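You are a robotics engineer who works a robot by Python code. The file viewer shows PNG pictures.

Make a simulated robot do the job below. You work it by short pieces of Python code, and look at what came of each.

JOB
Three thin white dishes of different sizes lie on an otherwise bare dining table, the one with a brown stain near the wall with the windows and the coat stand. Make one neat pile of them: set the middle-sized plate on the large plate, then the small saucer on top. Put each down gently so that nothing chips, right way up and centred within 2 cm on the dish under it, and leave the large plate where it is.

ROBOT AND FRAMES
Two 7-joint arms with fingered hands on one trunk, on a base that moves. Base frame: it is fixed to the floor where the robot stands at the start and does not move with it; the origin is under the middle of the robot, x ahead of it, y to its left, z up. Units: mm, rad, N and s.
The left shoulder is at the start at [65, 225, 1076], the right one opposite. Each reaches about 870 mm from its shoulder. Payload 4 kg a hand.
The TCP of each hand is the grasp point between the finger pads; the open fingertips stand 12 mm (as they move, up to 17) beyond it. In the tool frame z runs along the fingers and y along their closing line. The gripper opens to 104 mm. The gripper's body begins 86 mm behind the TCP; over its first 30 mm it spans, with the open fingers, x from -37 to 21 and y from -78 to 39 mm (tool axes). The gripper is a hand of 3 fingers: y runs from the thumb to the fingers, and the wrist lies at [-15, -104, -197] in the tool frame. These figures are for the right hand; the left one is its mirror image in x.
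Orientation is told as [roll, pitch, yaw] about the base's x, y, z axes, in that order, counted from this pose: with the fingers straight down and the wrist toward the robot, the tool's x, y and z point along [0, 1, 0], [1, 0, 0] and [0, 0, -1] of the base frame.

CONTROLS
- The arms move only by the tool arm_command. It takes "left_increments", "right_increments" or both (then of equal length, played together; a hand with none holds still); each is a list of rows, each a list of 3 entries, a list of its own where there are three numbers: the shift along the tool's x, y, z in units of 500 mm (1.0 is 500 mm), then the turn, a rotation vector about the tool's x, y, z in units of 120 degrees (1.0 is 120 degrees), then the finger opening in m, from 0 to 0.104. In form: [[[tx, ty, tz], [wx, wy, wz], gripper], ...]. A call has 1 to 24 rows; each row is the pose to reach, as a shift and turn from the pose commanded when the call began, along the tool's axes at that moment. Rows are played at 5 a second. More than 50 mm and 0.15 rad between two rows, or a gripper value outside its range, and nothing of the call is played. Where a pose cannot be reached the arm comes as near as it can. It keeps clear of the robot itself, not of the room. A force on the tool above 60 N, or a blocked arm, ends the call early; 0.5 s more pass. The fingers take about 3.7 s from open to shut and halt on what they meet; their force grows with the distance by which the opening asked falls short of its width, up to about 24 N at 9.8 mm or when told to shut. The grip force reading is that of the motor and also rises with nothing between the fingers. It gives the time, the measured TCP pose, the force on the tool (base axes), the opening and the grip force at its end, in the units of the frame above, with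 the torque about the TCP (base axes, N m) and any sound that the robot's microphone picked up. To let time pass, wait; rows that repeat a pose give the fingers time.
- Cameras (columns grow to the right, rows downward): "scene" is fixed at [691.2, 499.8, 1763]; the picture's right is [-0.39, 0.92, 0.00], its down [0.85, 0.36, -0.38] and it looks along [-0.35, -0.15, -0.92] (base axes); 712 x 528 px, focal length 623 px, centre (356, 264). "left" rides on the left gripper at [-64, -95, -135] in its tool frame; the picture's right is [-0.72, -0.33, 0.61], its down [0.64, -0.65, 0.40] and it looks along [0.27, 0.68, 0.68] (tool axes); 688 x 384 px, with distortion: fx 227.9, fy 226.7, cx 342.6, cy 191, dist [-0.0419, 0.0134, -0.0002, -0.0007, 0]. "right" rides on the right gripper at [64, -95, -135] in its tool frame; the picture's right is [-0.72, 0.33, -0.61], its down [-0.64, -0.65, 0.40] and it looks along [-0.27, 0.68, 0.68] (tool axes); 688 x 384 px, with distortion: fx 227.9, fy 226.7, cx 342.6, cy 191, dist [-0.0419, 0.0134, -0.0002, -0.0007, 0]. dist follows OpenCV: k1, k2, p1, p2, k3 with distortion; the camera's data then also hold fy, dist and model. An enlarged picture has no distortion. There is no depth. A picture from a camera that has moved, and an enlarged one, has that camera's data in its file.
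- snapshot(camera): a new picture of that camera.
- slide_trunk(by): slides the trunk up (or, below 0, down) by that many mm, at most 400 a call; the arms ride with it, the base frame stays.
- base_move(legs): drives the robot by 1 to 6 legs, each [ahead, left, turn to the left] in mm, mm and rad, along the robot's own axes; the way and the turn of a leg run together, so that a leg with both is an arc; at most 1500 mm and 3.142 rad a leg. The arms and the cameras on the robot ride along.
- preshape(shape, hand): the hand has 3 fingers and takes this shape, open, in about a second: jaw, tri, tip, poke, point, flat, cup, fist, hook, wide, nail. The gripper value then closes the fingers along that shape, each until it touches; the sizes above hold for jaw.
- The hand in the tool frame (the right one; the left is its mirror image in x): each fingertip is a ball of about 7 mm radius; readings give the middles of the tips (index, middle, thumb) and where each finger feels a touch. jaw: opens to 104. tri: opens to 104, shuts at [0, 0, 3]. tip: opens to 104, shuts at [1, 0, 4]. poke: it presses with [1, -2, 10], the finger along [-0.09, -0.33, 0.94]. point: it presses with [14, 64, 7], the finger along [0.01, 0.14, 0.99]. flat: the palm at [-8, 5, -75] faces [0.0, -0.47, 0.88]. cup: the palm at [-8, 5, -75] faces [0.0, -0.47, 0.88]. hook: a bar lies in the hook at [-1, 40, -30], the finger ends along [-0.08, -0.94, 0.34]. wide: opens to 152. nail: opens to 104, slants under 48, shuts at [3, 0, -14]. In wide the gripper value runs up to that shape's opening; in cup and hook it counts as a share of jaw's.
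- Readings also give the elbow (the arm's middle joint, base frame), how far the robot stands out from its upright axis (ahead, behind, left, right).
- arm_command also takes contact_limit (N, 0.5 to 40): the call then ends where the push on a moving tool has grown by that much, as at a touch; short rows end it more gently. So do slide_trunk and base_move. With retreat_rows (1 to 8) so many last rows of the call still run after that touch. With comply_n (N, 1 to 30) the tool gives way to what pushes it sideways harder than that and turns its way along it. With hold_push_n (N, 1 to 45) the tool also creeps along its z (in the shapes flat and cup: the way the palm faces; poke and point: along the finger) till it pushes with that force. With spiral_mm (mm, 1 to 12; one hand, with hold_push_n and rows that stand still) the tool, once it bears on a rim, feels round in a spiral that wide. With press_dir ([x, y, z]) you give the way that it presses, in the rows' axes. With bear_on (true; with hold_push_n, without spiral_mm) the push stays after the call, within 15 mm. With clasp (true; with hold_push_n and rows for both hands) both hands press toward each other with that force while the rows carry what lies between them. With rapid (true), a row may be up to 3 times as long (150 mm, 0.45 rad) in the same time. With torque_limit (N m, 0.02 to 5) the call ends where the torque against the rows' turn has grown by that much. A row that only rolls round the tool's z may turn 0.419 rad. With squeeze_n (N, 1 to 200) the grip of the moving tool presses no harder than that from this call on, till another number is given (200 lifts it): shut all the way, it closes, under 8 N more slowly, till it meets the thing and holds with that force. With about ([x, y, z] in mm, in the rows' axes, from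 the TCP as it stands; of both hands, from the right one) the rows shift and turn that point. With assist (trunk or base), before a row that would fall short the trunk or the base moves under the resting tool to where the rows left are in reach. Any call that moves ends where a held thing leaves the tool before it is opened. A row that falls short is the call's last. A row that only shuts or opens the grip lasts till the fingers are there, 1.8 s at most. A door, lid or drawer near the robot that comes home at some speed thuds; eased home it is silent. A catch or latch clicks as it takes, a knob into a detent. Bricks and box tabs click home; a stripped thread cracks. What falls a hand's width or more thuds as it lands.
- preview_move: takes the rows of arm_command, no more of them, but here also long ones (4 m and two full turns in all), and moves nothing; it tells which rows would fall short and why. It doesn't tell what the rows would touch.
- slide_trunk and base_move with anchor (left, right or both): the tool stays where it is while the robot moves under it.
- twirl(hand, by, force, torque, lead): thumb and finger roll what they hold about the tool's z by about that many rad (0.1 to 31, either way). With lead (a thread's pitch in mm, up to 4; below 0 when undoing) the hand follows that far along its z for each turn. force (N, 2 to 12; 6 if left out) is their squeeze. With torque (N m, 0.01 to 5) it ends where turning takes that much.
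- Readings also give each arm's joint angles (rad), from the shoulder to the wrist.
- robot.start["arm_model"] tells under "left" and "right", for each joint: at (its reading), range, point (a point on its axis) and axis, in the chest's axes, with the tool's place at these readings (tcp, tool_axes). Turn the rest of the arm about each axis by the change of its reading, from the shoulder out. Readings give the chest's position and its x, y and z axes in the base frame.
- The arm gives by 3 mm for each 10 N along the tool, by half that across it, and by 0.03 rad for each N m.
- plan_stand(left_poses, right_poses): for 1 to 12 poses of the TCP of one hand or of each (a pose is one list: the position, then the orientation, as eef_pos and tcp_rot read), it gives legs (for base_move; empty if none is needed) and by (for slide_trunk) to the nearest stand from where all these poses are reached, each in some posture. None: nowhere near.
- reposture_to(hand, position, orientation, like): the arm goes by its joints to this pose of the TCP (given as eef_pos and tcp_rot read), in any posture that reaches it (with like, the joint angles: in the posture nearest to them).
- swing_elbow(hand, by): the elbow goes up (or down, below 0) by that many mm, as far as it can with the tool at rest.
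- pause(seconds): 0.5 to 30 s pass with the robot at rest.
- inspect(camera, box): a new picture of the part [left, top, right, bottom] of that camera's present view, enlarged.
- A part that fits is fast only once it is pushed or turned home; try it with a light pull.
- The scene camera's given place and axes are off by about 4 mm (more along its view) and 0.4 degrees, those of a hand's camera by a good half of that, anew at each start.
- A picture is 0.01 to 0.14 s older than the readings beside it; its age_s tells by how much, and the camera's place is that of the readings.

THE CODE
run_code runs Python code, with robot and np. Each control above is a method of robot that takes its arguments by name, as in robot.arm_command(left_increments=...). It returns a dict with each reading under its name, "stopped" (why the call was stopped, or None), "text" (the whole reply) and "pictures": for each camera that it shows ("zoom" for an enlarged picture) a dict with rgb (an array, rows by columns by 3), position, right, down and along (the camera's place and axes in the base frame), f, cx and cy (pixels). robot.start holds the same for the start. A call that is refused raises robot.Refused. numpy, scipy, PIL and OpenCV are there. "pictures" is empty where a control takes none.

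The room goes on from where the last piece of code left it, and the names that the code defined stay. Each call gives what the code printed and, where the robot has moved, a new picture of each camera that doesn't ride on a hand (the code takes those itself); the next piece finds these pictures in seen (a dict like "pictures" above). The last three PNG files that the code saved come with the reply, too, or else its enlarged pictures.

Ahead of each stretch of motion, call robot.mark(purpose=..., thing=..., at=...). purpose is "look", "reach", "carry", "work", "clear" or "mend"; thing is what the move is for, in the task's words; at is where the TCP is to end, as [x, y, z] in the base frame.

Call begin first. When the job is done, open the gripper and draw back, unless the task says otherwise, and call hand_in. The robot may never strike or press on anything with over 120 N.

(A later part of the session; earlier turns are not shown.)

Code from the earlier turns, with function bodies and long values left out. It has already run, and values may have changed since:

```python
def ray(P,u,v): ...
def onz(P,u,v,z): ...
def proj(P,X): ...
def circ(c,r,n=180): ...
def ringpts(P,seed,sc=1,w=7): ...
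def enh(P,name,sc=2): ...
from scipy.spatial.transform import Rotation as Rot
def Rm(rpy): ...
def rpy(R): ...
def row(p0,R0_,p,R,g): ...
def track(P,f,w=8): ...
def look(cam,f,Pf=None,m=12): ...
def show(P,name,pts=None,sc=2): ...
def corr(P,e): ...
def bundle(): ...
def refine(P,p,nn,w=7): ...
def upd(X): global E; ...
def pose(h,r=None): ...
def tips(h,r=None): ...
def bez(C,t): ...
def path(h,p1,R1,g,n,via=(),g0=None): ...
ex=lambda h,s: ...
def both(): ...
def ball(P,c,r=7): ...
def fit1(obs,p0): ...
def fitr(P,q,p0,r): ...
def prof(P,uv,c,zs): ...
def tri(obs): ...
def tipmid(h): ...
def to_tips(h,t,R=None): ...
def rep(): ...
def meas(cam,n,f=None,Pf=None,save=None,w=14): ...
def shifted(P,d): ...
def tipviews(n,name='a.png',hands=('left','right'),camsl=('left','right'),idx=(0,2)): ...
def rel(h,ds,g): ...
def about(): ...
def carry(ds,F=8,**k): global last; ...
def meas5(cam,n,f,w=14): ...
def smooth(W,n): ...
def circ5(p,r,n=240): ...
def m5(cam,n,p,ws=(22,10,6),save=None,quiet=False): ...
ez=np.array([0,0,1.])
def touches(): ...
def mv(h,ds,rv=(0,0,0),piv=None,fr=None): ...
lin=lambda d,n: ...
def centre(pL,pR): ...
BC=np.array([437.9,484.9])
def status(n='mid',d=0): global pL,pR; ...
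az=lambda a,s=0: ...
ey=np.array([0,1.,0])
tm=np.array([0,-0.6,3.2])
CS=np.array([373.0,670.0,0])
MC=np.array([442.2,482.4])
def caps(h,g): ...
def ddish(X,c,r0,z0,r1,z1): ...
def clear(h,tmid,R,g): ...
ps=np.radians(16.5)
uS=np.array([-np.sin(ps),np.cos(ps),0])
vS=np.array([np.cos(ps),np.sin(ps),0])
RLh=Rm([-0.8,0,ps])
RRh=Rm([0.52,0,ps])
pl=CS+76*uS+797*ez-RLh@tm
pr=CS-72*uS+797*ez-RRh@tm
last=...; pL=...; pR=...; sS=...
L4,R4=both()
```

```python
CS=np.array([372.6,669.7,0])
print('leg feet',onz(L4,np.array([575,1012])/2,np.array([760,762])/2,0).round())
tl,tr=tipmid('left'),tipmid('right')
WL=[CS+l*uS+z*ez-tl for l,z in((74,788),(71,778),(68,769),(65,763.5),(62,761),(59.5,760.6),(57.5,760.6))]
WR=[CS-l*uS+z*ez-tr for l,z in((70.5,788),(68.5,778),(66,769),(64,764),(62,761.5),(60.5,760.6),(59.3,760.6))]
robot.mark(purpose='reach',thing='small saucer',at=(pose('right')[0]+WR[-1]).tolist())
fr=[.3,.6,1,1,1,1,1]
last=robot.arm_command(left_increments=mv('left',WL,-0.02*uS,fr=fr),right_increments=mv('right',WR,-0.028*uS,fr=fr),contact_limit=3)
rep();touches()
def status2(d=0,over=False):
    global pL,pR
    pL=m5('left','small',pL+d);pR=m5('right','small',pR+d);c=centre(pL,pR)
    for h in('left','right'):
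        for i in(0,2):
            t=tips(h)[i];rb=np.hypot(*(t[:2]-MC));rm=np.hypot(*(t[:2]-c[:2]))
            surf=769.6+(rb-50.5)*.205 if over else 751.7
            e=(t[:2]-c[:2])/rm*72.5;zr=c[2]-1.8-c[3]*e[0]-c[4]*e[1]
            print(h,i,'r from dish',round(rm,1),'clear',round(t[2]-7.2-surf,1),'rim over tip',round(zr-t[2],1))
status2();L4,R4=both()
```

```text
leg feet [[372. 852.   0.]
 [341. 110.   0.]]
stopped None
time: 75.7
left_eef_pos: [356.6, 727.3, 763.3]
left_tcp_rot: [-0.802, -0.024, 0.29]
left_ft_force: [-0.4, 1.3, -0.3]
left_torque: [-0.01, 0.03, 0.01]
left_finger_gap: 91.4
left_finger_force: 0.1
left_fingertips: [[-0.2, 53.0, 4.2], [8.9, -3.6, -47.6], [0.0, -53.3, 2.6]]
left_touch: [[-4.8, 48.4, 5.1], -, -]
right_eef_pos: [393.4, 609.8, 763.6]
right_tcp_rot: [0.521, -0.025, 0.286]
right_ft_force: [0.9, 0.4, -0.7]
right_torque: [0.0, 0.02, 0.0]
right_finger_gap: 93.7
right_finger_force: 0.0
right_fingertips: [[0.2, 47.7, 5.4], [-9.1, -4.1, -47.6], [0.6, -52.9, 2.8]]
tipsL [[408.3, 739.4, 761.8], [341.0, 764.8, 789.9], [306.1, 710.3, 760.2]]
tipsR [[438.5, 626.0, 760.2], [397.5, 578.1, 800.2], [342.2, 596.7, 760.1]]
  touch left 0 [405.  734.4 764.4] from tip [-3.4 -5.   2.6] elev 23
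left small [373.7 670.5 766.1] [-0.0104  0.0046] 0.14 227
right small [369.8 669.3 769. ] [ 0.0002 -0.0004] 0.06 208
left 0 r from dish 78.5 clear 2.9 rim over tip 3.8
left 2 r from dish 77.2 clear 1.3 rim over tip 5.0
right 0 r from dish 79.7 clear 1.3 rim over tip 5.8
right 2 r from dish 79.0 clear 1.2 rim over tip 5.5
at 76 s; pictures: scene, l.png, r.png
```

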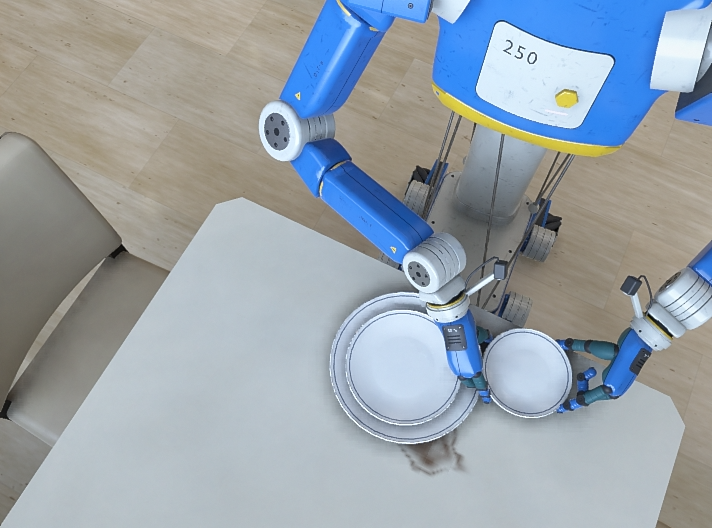

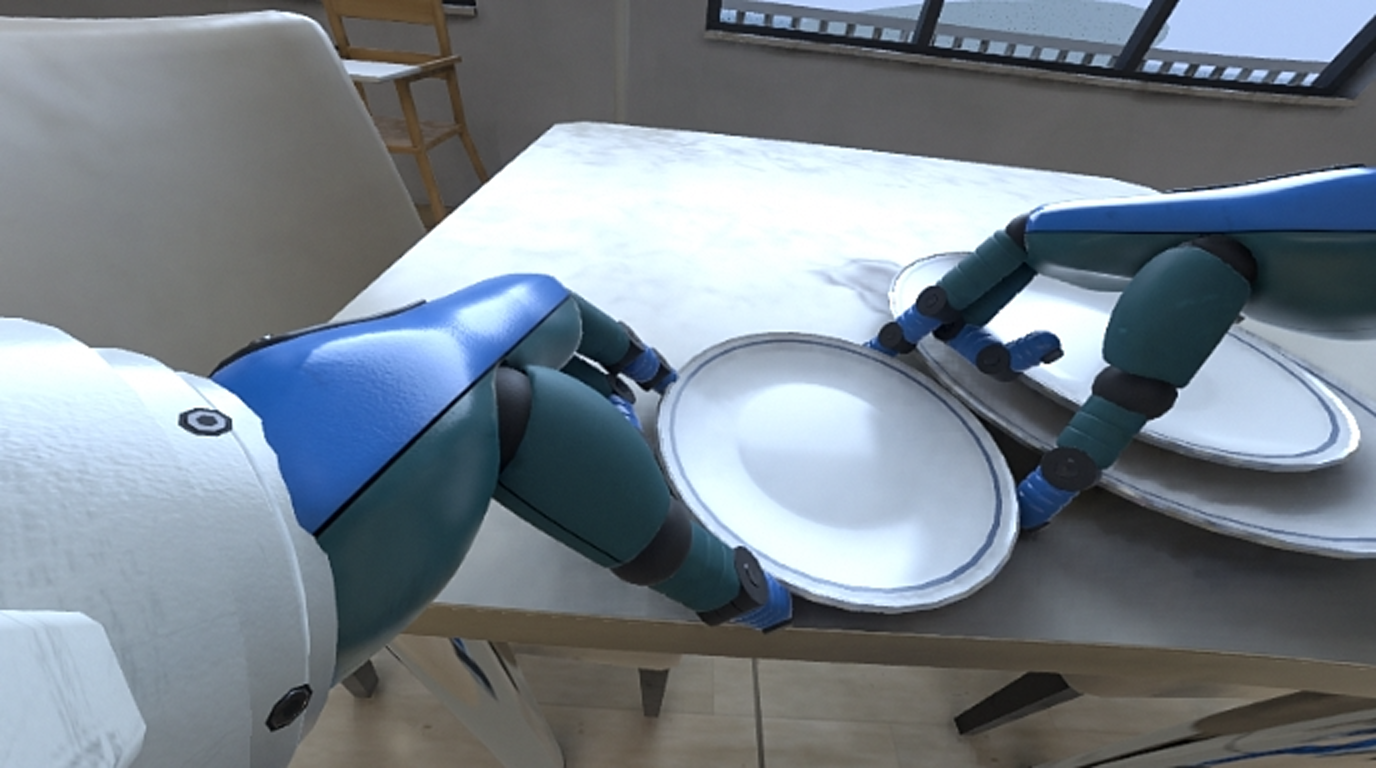

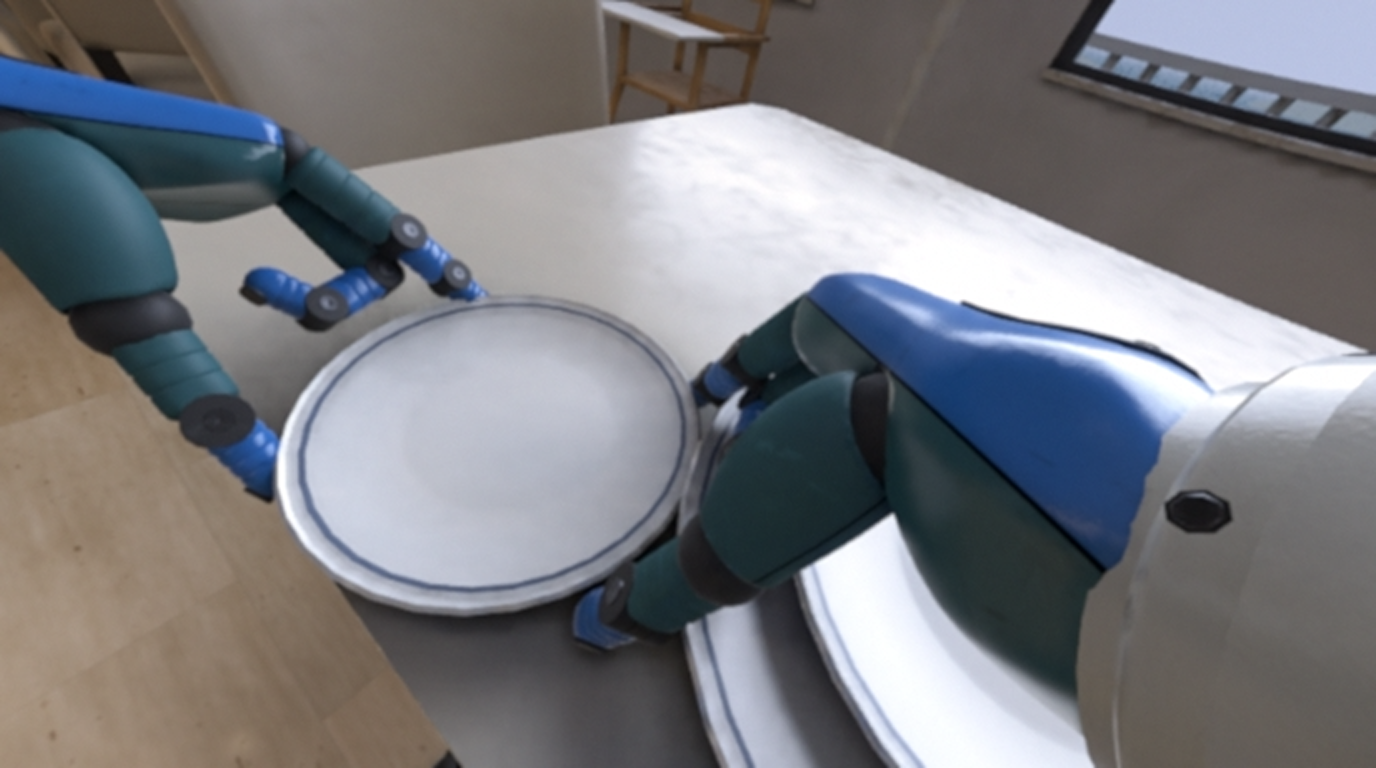

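```python
cf=[0.1,.25,.45,.65,.85,1];sf=[.2,.45,.7,.9,1,1]
WL=[9*ey*a-1.0*ez*min(1,2*b)-0.5*uS*b for a,b in zip(cf,sf)];WR=[9*ey*a+6.5*uS*b for a,b in zip(cf,sf)]
robot.mark(purpose='reach',thing='small saucer',at=(pose('right')[0]+WR[-1]).tolist())
last=robot.arm_command(left_increments=mv('left',WL,0.01*uS,fr=[.6,1,1,1,1,1]),right_increments=mv('right',WR))
rep();touches();status2(np.array([0,10,0,0,0]));L4,R4=both()
```

```text
stopped None
time: 77.3
left_eef_pos: [358.6, 735.5, 763.2]
left_tcp_rot: [-0.802, -0.013, 0.287]
left_ft_force: [-0.2, 1.2, -1.1]
left_torque: [0.03, 0.0, -0.02]
left_finger_gap: 91.0
left_finger_force: 0.0
left_fingertips: [[-0.2, 53.0, 4.2], [8.9, -3.6, -47.6], [1.0, -54.1, 3.0]]
left_touch: [[-4.4, 48.6, 5.6], -, [-4.0, -49.4, 0.1]]
right_eef_pos: [390.2, 625.4, 763.3]
right_tcp_rot: [0.521, -0.025, 0.286]
right_ft_force: [0.8, -1.7, 1.5]
right_torque: [0.0, 0.03, 0.0]
right_finger_gap: 89.3
right_finger_force: 2.8
right_fingertips: [[0.0, 48.5, 4.7], [-8.6, -3.9, -54.2], [-1.4, -48.4, 4.5]]
right_touch: [[3.9, 43.8, 2.5], -, [0.7, -48.0, 4.7]]
tipsL [[410.4, 747.5, 761.1], [343.4, 773.1, 789.8], [307.2, 718.8, 759.7]]
tipsR [[436.2, 641.4, 760.4], [395.2, 591.0, 805.9], [343.6, 612.8, 757.5]]
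  touch left 0 [407.2 742.5 763.1] from tip [-3.1 -5.   2. ] elev 19
  touch left 2 [312.  718.8 765.4] from tip [ 4.8 -0.   5.7] elev 50
  touch right 0 [430.9 642.2 764.2] from tip [-5.2  0.8  3.7] elev 35
  touch right 2 [343.4 614.7 758.4] from tip [-0.2  1.9  0.9] elev 24
left small [371.5 681.4 766.5] [-0.0019  0.0134] 0.11 217
right small [368.9 680.7 770.9] [0.008  0.0086] 0.06 193
left 0 r from dish 77.5 clear 2.2 rim over tip 4.8
left 2 r from dish 73.6 clear 0.8 rim over tip 6.7
right 0 r from dish 76.9 clear 1.5 rim over tip 6.5
right 2 r from dish 73.4 clear -1.4 rim over tip 10.0
at 77 s; pictures: scene, l.png, r.png
```

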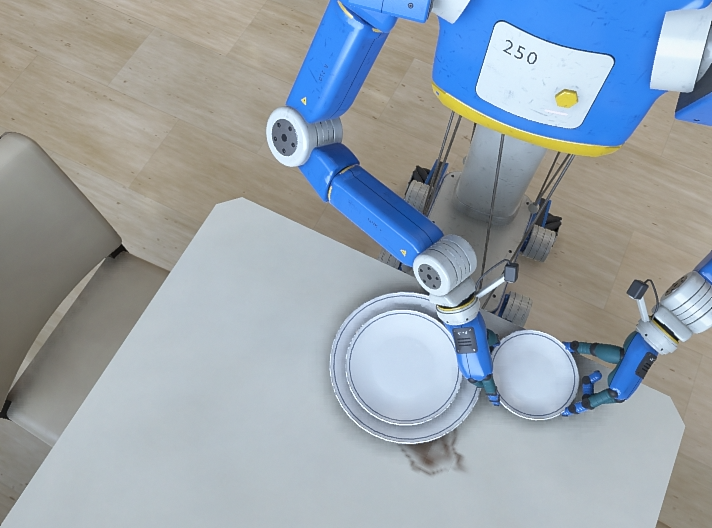

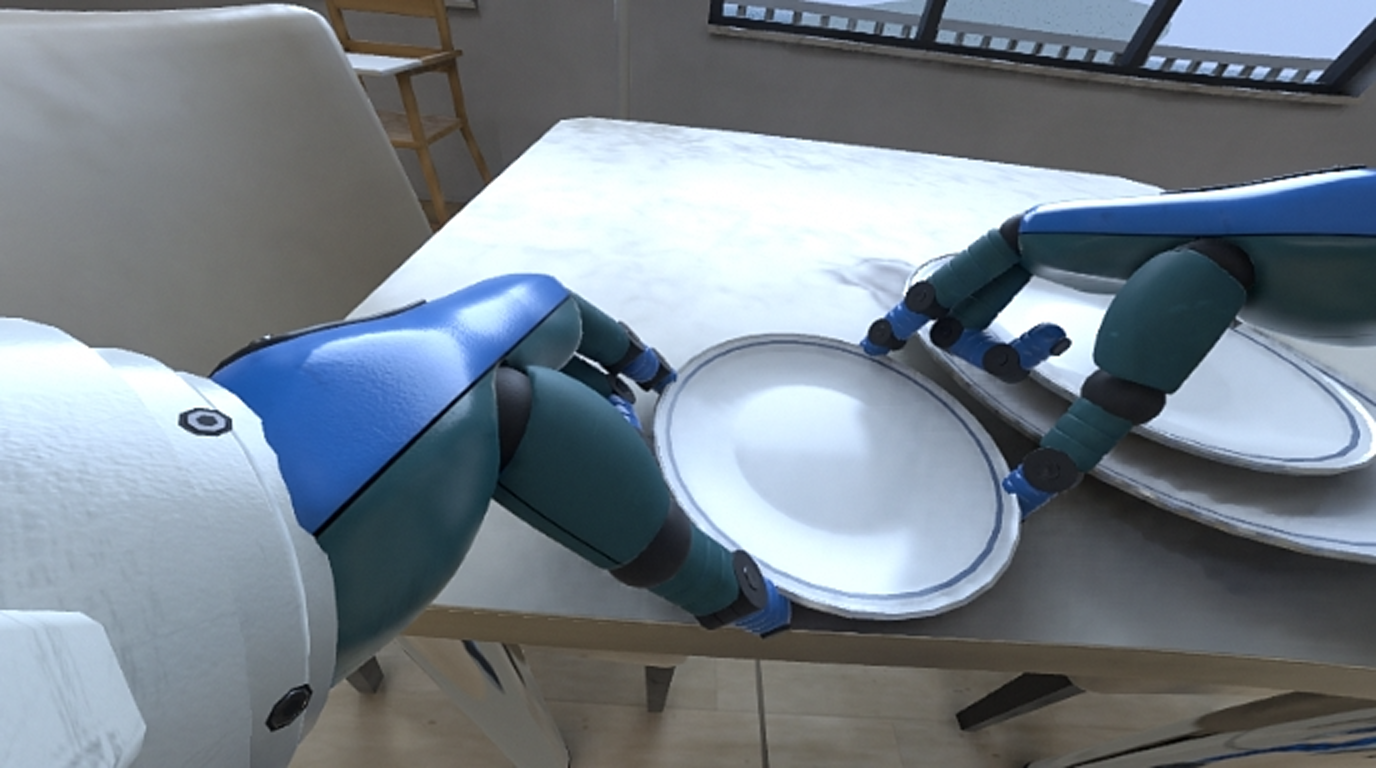

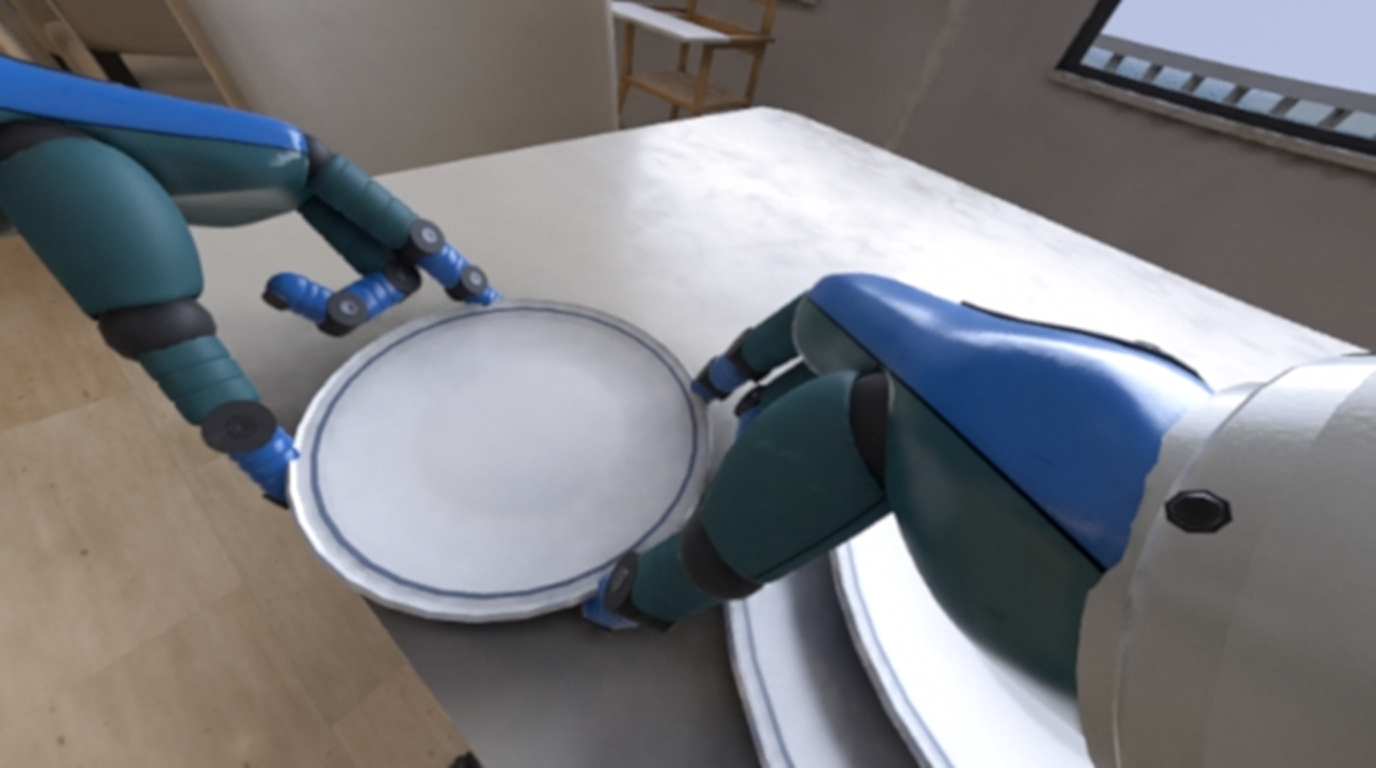

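```python
robot.mark(purpose='reach',thing='small saucer',at=(pose('left')[0]-2.5*uS-1.3*ez).tolist())
last=robot.arm_command(left_increments=mv('left',[0*uS,-.3*uS,-1*uS,-1.6*uS],0.026*uS-0.02*ez,tips('left')[2],fr=[.4,.8,1,1]),
  right_increments=mv('right',[0*uS]*4,0.016*uS+0.008*ez,tips('right')[2],fr=[.4,.8,1,1]))
rep();touches();status2()
```

```text
stopped None
time: 78.6
left_eef_pos: [358.0, 733.5, 760.6]
left_tcp_rot: [-0.799, 0.011, 0.273]
left_ft_force: [-0.9, 1.4, 0.5]
left_torque: [0.02, -0.01, 0.0]
left_finger_gap: 90.4
left_finger_force: 0.0
left_fingertips: [[-0.2, 53.0, 4.2], [8.9, -3.6, -47.6], [-0.1, -53.8, 3.4]]
left_touch: [[-5.6, 48.3, -0.3], -, [-5.3, -49.2, -0.7]]
right_eef_pos: [389.4, 626.1, 762.5]
right_tcp_rot: [0.523, -0.018, 0.295]
right_ft_force: [1.9, -1.2, -0.1]
right_torque: [0.01, -0.04, -0.02]
right_finger_gap: 91.3
right_finger_force: 0.9
right_fingertips: [[-0.6, 49.6, 5.0], [-9.3, -4.5, -52.2], [-0.7, -50.3, 2.5]]
right_touch: [[4.3, 43.9, 0.8], -, [4.7, -46.4, -0.1]]
tipsL [[409.9, 744.7, 757.2], [343.9, 771.4, 787.5], [306.8, 716.6, 758.9]]
tipsR [[436.4, 642.4, 758.8], [394.3, 591.9, 803.0], [341.1, 612.1, 759.1]]
  touch left 0 [405.5 743.  764.3] from tip [-4.3 -1.8  7.1] elev 57
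  touch left 2 [311.5 717.2 765.4] from tip [4.7 0.6 6.5] elev 54
  touch right 0 [430.2 642.8 764.7] from tip [-6.2  0.4  6. ] elev 44
  touch right 2 [343.8 616.4 764.1] from tip [2.7 4.3 5. ] elev 45
left small [373.7 681.6 767.4] [0.0026 0.0045] 0.15 214
right small [370.3 678.8 770.5] [ 0.0134 -0.0013] 0.07 195
left 0 r from dish 74.6 clear -1.7 rim over tip 9.4
left 2 r from dish 74.7 clear -0.0 rim over tip 8.5
right 0 r from dish 74.5 clear -0.1 rim over tip 7.9
right 2 r from dish 74.9 clear 0.2 rim over tip 8.3
at 79 s; pictures: scene, 291_zoom.png, 293_zoom.png
```

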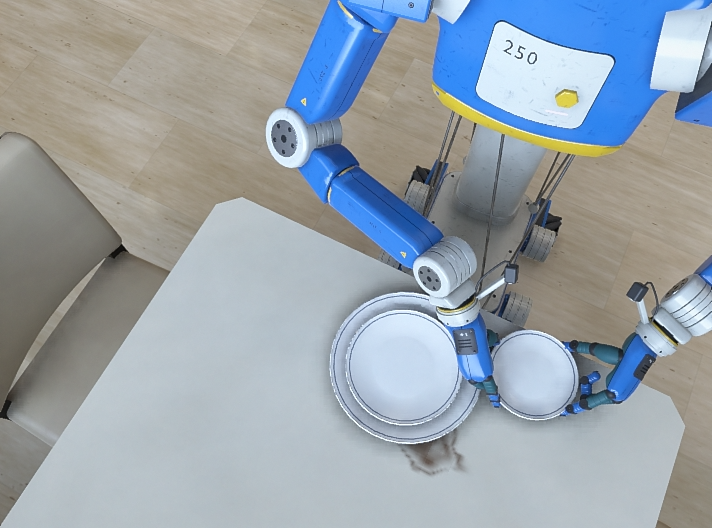

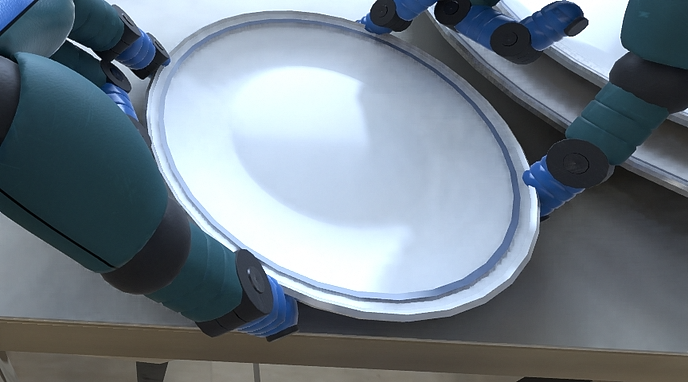

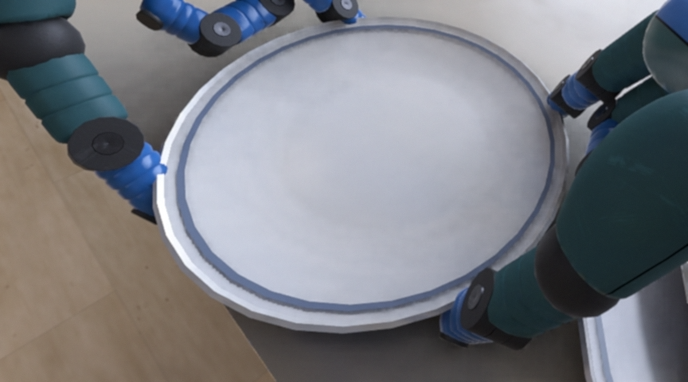

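```python
robot.mark(purpose='carry',thing='small saucer',at=[442,426,785])
n=8;fr=(1-np.cos(np.pi*np.arange(1,n+1)/n))/2
sq=np.minimum(1,np.arange(1,n+1)/2)
last=robot.arm_command(left_increments=mv('left',[7*ez*f-0.7*uS*s for f,s in zip(fr,sq)]),
  right_increments=mv('right',[7*ez*f+0.8*uS*s for f,s in zip(fr,sq)],0.28*vS,np.array([387,629.6,764.4]),fr=fr))
rep();touches();status2(np.array([0,0,7,0,0]));L4,R4=both()
```

```text
stopped None
time: 80.7
left_eef_pos: [358.0, 732.8, 767.3]
left_tcp_rot: [-0.799, 0.011, 0.273]
left_ft_force: [-1.1, 1.1, -0.2]
left_torque: [-0.03, 0.0, -0.02]
left_finger_gap: 94.7
left_finger_force: 9.3
left_fingertips: [[0.0, 52.0, 4.3], [8.9, -3.6, -47.6], [1.0, -53.4, 2.7]]
left_touch: [[-5.6, 48.4, 1.1], -, [-3.1, -47.6, -0.1]]
right_eef_pos: [389.9, 626.9, 769.8]
right_tcp_rot: [0.803, -0.015, 0.288]
right_ft_force: [0.6, -1.2, -1.1]
right_torque: [0.0, -0.01, -0.01]
right_finger_gap: 86.7
right_finger_force: 0.7
right_fingertips: [[-0.6, 51.9, 3.9], [-9.1, -3.5, -48.9], [-0.7, -51.8, 2.8]]
right_touch: [[4.8, 47.5, 2.5], -, [5.7, -47.9, -0.2]]
tipsL [[408.9, 743.8, 763.7], [343.9, 770.7, 794.2], [306.9, 717.2, 765.3]]
tipsR [[439.0, 643.9, 767.4], [397.9, 586.0, 797.2], [339.8, 613.7, 766.6]]
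  touch left 0 [405.9 741.3 770. ] from tip [-3.  -2.5  6.3] elev 58
  touch left 2 [312.8 718.  770.1] from tip [5.9 0.8 4.8] elev 39
  touch right 0 [434.  645.3 772.2] from tip [-5.1  1.4  4.8] elev 42
  touch right 2 [342.8 616.9 773.3] from tip [3.  3.3 6.7] elev 57
left small [373.7 679.2 773.7] [-0.0024  0.0186] 0.14 206
right small [369.9 677.  774.3] [0.0053 0.0158] 0.09 208
left 0 r from dish 75.3 clear 4.8 rim over tip 7.3
left 2 r from dish 75.9 clear 6.4 rim over tip 6.3
right 0 r from dish 75.3 clear 8.5 rim over tip 5.2
right 2 r from dish 72.1 clear 7.7 rim over tip 6.7
at 81 s; pictures: scene, l.png, r.png
```

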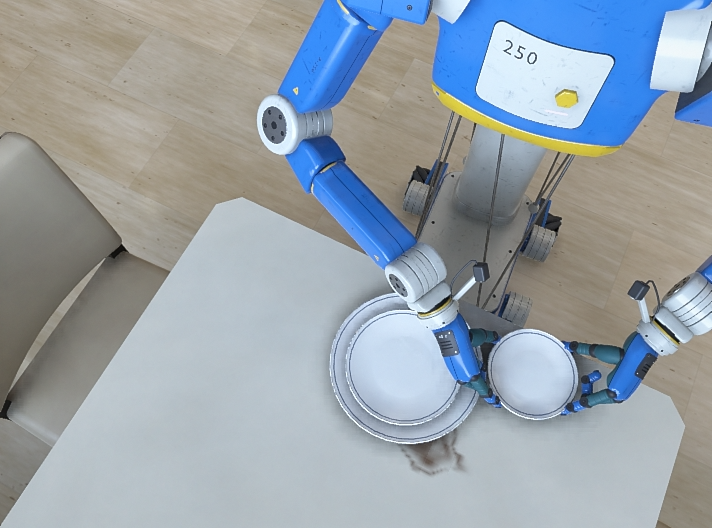

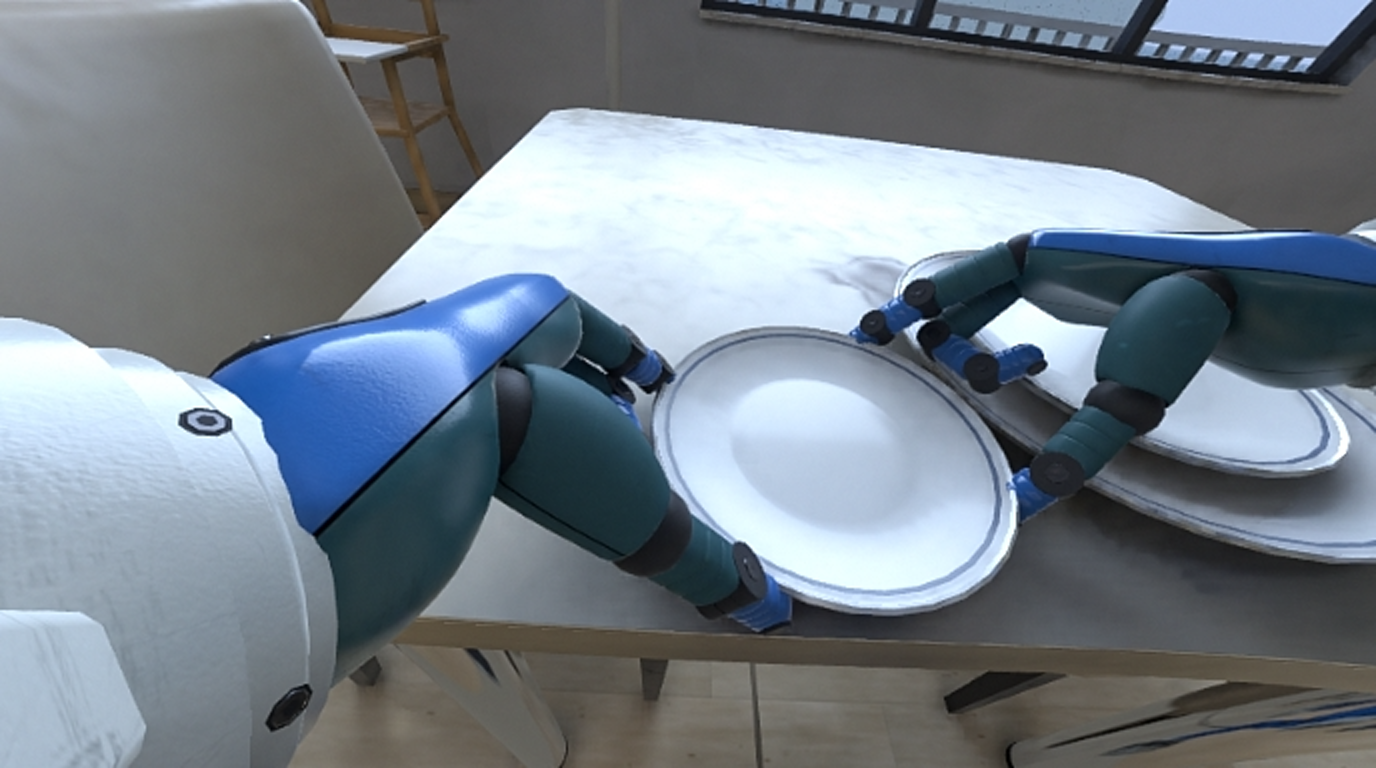

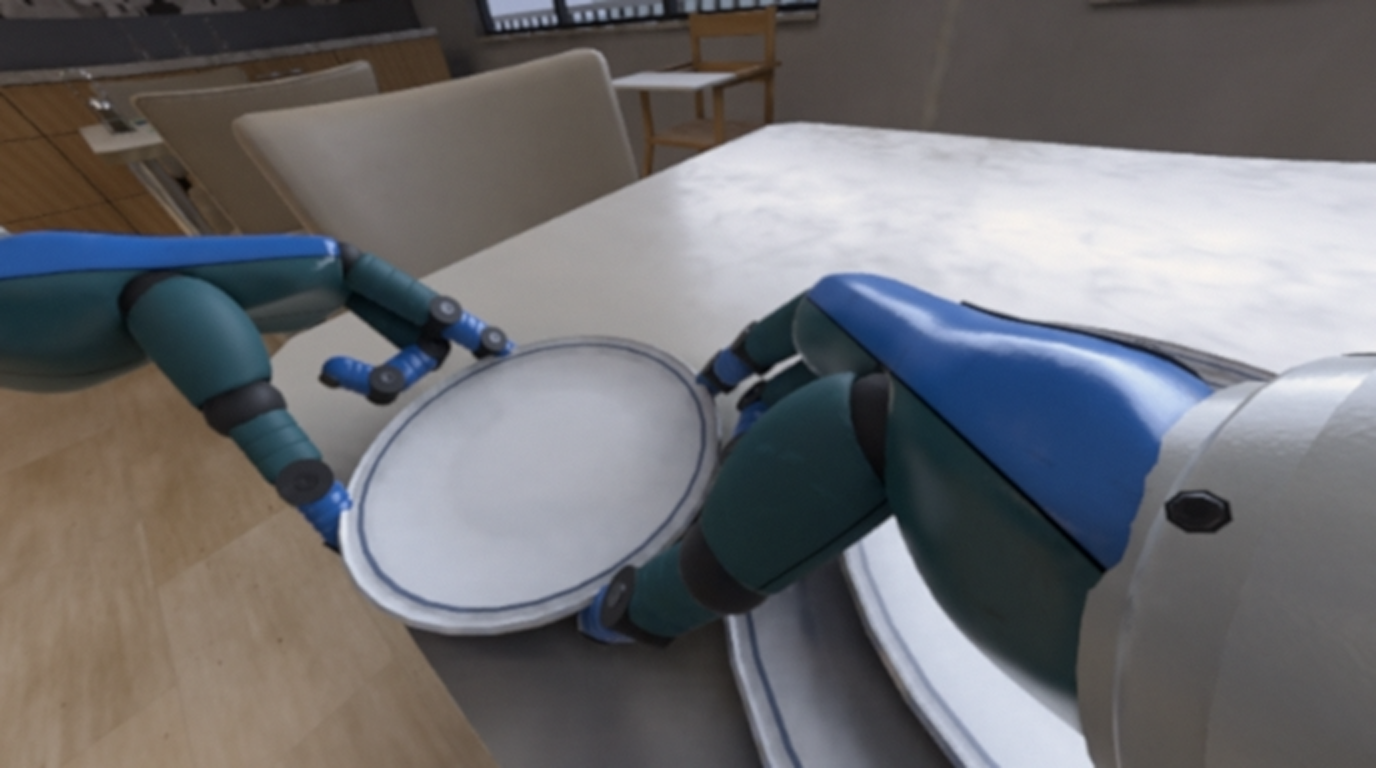

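```python
fr=[.25,.55,.85,1,1,1]
last=robot.arm_command(left_increments=mv('left',[(-2.5*uS+1.5*ez)*f for f in fr]),right_increments=mv('right',[2.5*uS*f for f in fr]))
rep();touches();status2(np.array([0,0,2,0,0]))
```

```text
stopped None
time: 82.0
left_eef_pos: [359.8, 730.1, 770.6]
left_tcp_rot: [-0.799, 0.011, 0.273]
left_ft_force: [-0.4, 3.0, -1.2]
left_mean force: [-0.82, 2.58, -0.19]
left_torque: [-0.04, -0.02, 0.05]
left_finger_gap: 88.7
left_finger_force: 0.5
left_fingertips: [[0.6, 49.7, 4.7], [8.3, -3.4, -50.3], [0.9, -49.1, 3.1]]
left_touch: [[-4.6, 45.6, -5.9], -, [-5.3, -45.3, -7.0]]
right_eef_pos: [388.4, 629.3, 768.9]
right_tcp_rot: [0.803, -0.014, 0.288]
right_ft_force: [1.4, -3.0, -1.0]
right_mean force: [0.12, -2.83, -0.63]
right_torque: [0.03, 0.0, -0.05]
right_finger_gap: 89.3
right_finger_force: 0.1
right_fingertips: [[-0.9, 54.6, 3.5], [-9.0, -3.5, -47.8], [-0.7, -51.8, 2.8]]
right_touch: [[3.1, 48.9, 2.1], -, [5.2, -47.8, -0.7]]
tipsL [[408.4, 740.6, 766.3], [345.6, 769.6, 799.8], [312.9, 715.3, 768.3]]
tipsR [[440.2, 646.6, 766.6], [396.2, 589.2, 795.6], [338.3, 616.1, 765.7]]
  touch left 0 [403.5 743.4 777.5] from tip [-4.9  2.8 11.2] elev 63
  touch left 2 [315.9 719.2 779.8] from tip [ 3.   3.9 11.4] elev 67
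  touch right 0 [434.2 646.7 770.4] from tip [-6.   0.1  3.8] elev 32
  touch right 2 [341.6 618.7 772.5] from tip [3.3 2.6 6.7] elev 58
left small [374.3 679.6 777.2] [ 0.0228 -0.0463] 0.12 180
right small [369.4 677.2 779.7] [ 0.0323 -0.0496] 0.08 200
left 0 r from dish 72.0 clear 7.4 rim over tip 12.2
left 2 r from dish 69.7 clear 9.4 rim over tip 11.7
right 0 r from dish 75.3 clear 7.7 rim over tip 6.7
right 2 r from dish 71.0 clear 6.8 rim over tip 8.7
at 82 s; pictures: scene, 305_zoom.png, 307_zoom.png
```

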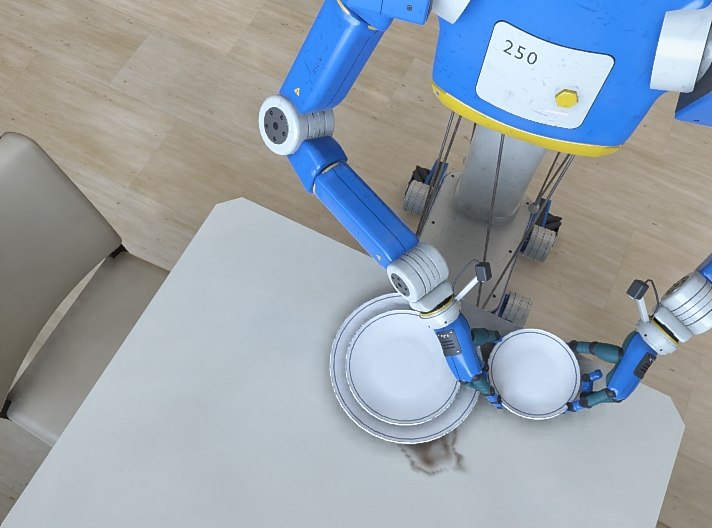

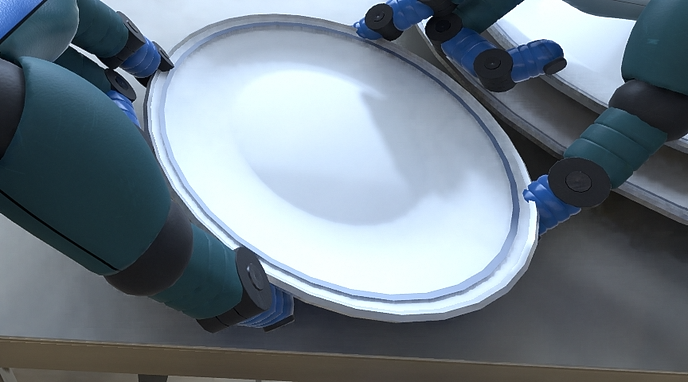

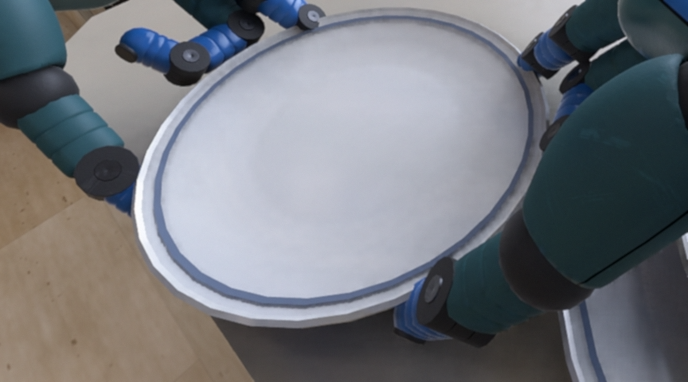

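```python
GH=dict(left=0.091,right=0.086)
def mv(h,ds,rv=(0,0,0),piv=None,fr=None):
    p,R=pose(h);piv=tipmid(h) if piv is None else piv;n=len(ds);rows=[]
    for k,d in enumerate(ds):
        Q=Rot.from_rotvec(np.array(rv,float)*((k+1)/n if fr is None else fr[k])).as_matrix()
        rows.append(row(p,R,piv+np.array(d,float)+Q@(p-piv),Q@R,GH[h]))
    return rows
last=robot.arm_command(right_increments=mv('right',lin(1.5*ez,4)))
rep();touches();status2(np.array([0,0,2,0,0.02]))
```

```text
stopped None
time: 83.5
left_eef_pos: [358.9, 730.5, 769.7]
left_tcp_rot: [-0.801, 0.019, 0.271]
left_ft_force: [-1.7, 2.8, -0.6]
left_torque: [-0.04, 0.05, -0.05]
left_finger_gap: 87.7
left_finger_force: 0.3
left_fingertips: [[0.3, 50.2, 3.7], [8.1, -3.7, -48.9], [1.9, -51.4, 3.0]]
left_touch: [[-5.0, 46.4, -4.3], -, [-3.5, -45.6, -15.9]]
right_eef_pos: [391.0, 629.7, 770.5]
right_tcp_rot: [0.805, -0.018, 0.284]
right_ft_force: [2.4, -3.2, -0.3]
right_torque: [0.04, -0.06, -0.05]
right_finger_gap: 87.3
right_finger_force: 3.3
right_fingertips: [[-1.6, 42.0, 5.7], [-9.7, -3.0, -56.4], [-0.9, -43.4, 3.5]]
right_touch: [[3.4, 37.1, 0.4], -, [5.6, -40.8, -11.6]]
tipsL [[407.9, 741.6, 766.0], [344.9, 768.9, 798.0], [309.5, 715.9, 767.2]]
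tipsR [[430.6, 644.4, 766.2], [400.8, 583.2, 802.5], [348.9, 619.4, 766.6]]
  touch left 0 [403.8 742.6 775.4] from tip [-4.   1.   9.4] elev 66
  touch left 2 [312.8 727.  784.1] from tip [ 3.3 11.1 16.9] elev 56
  touch right 0 [425.8 642.6 773.3] from tip [-4.7 -1.8  7.2] elev 55
  touch right 2 [352.9 613.9 781.8] from tip [ 4.  -5.5 15.2] elev 66
left small [366.8 682.3 781. ] [0.0843 0.0197] 0.15 177
right small [364.2 679.7 784.9] [0.093  0.0134] 0.08 188
left 0 r from dish 73.8 clear 7.1 rim over tip 10.3
left 2 r from dish 66.0 clear 8.3 rim over tip 18.5
right 0 r from dish 74.6 clear 7.3 rim over tip 9.8
right 2 r from dish 63.9 clear 7.7 rim over tip 17.2
at 84 s; pictures: scene, 311_zoom.png, 313_zoom.png
```

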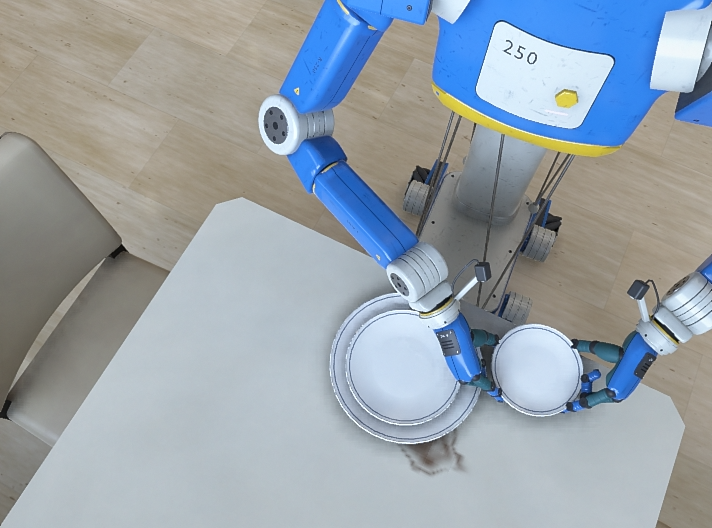

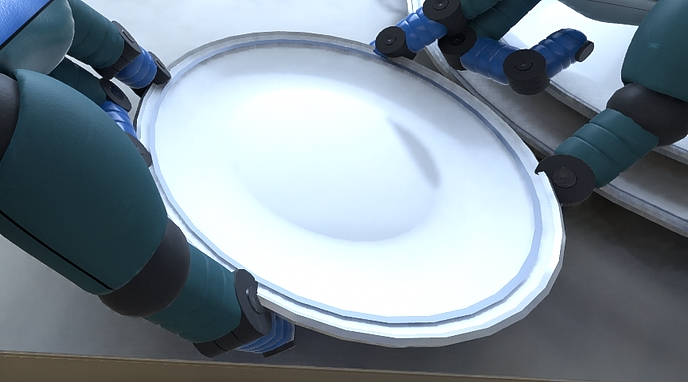

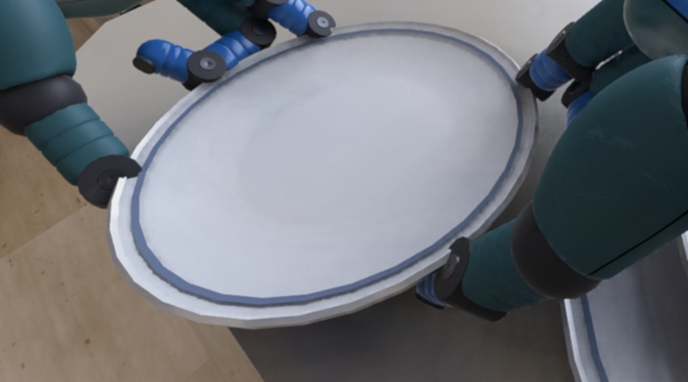

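```python
status2()
last=robot.pause(seconds=1.0);rep();touches();status2()
L4,R4=both()
```

```text
left small [366.8 682.3 781.1] [0.0848 0.0194] 0.18 191
right small [364.2 679.7 784.9] [0.0932 0.0127] 0.08 201
left 0 r from dish 73.7 clear 7.1 rim over tip 10.4
left 2 r from dish 66.0 clear 8.3 rim over tip 18.6
right 0 r from dish 74.6 clear 7.3 rim over tip 9.8
right 2 r from dish 64.0 clear 7.7 rim over tip 17.2
stopped None
time: 84.5
left_eef_pos: [359.1, 730.2, 769.8]
left_tcp_rot: [-0.801, 0.019, 0.271]
left_ft_force: [-0.9, 2.3, -0.4]
left_mean force: [-1.83, 2.97, -0.56]
left_torque: [-0.02, 0.02, -0.03]
left_finger_gap: 87.7
left_finger_force: 0.5
left_fingertips: [[-0.2, 50.3, 3.8], [8.1, -3.7, -48.9], [1.2, -51.6, 3.6]]
left_touch: [[-4.7, 46.2, -5.2], -, [-3.9, -45.1, -15.5]]
right_eef_pos: [391.2, 630.2, 771.0]
right_tcp_rot: [0.805, -0.018, 0.285]
right_ft_force: [1.3, -2.3, 0.0]
right_mean force: [1.78, -3.01, -0.78]
right_torque: [0.02, -0.03, -0.03]
right_finger_gap: 87.1
right_finger_force: 1.9
right_fingertips: [[0.3, 44.1, 7.0], [-9.0, -3.4, -55.4], [-1.4, -45.5, 2.6]]
right_touch: [[4.0, 38.5, -0.2], -, [5.9, -43.1, -11.5]]
tipsL [[408.3, 740.9, 766.3], [345.1, 768.6, 798.1], [309.8, 714.7, 767.4]]
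tipsR [[432.1, 647.7, 767.2], [400.4, 584.8, 802.8], [347.3, 618.3, 767.4]]
  touch left 0 [403.6 743.  775.9] from tip [-4.7  2.2  9.6] elev 62
  touch left 2 [313.6 726.3 784.2] from tip [ 3.9 11.6 16.8] elev 54
  touch right 0 [427.3 643.5 774.7] from tip [-4.8 -4.1  7.6] elev 50
  touch right 2 [350.8 614.  782.4] from tip [ 3.5 -4.3 15.1] elev 70
left small [367.7 682.2 781.4] [0.0776 0.0225] 0.13 179
right small [365.3 680.1 784.4] [0.0886 0.0153] 0.08 204
left 0 r from dish 72.7 clear 7.4 rim over tip 10.1
left 2 r from dish 65.9 clear 8.5 rim over tip 18.0
right 0 r from dish 73.6 clear 8.3 rim over tip 9.1
right 2 r from dish 65.8 clear 8.5 rim over tip 16.7
at 85 s; pictures: scene, l.png, r.png
```

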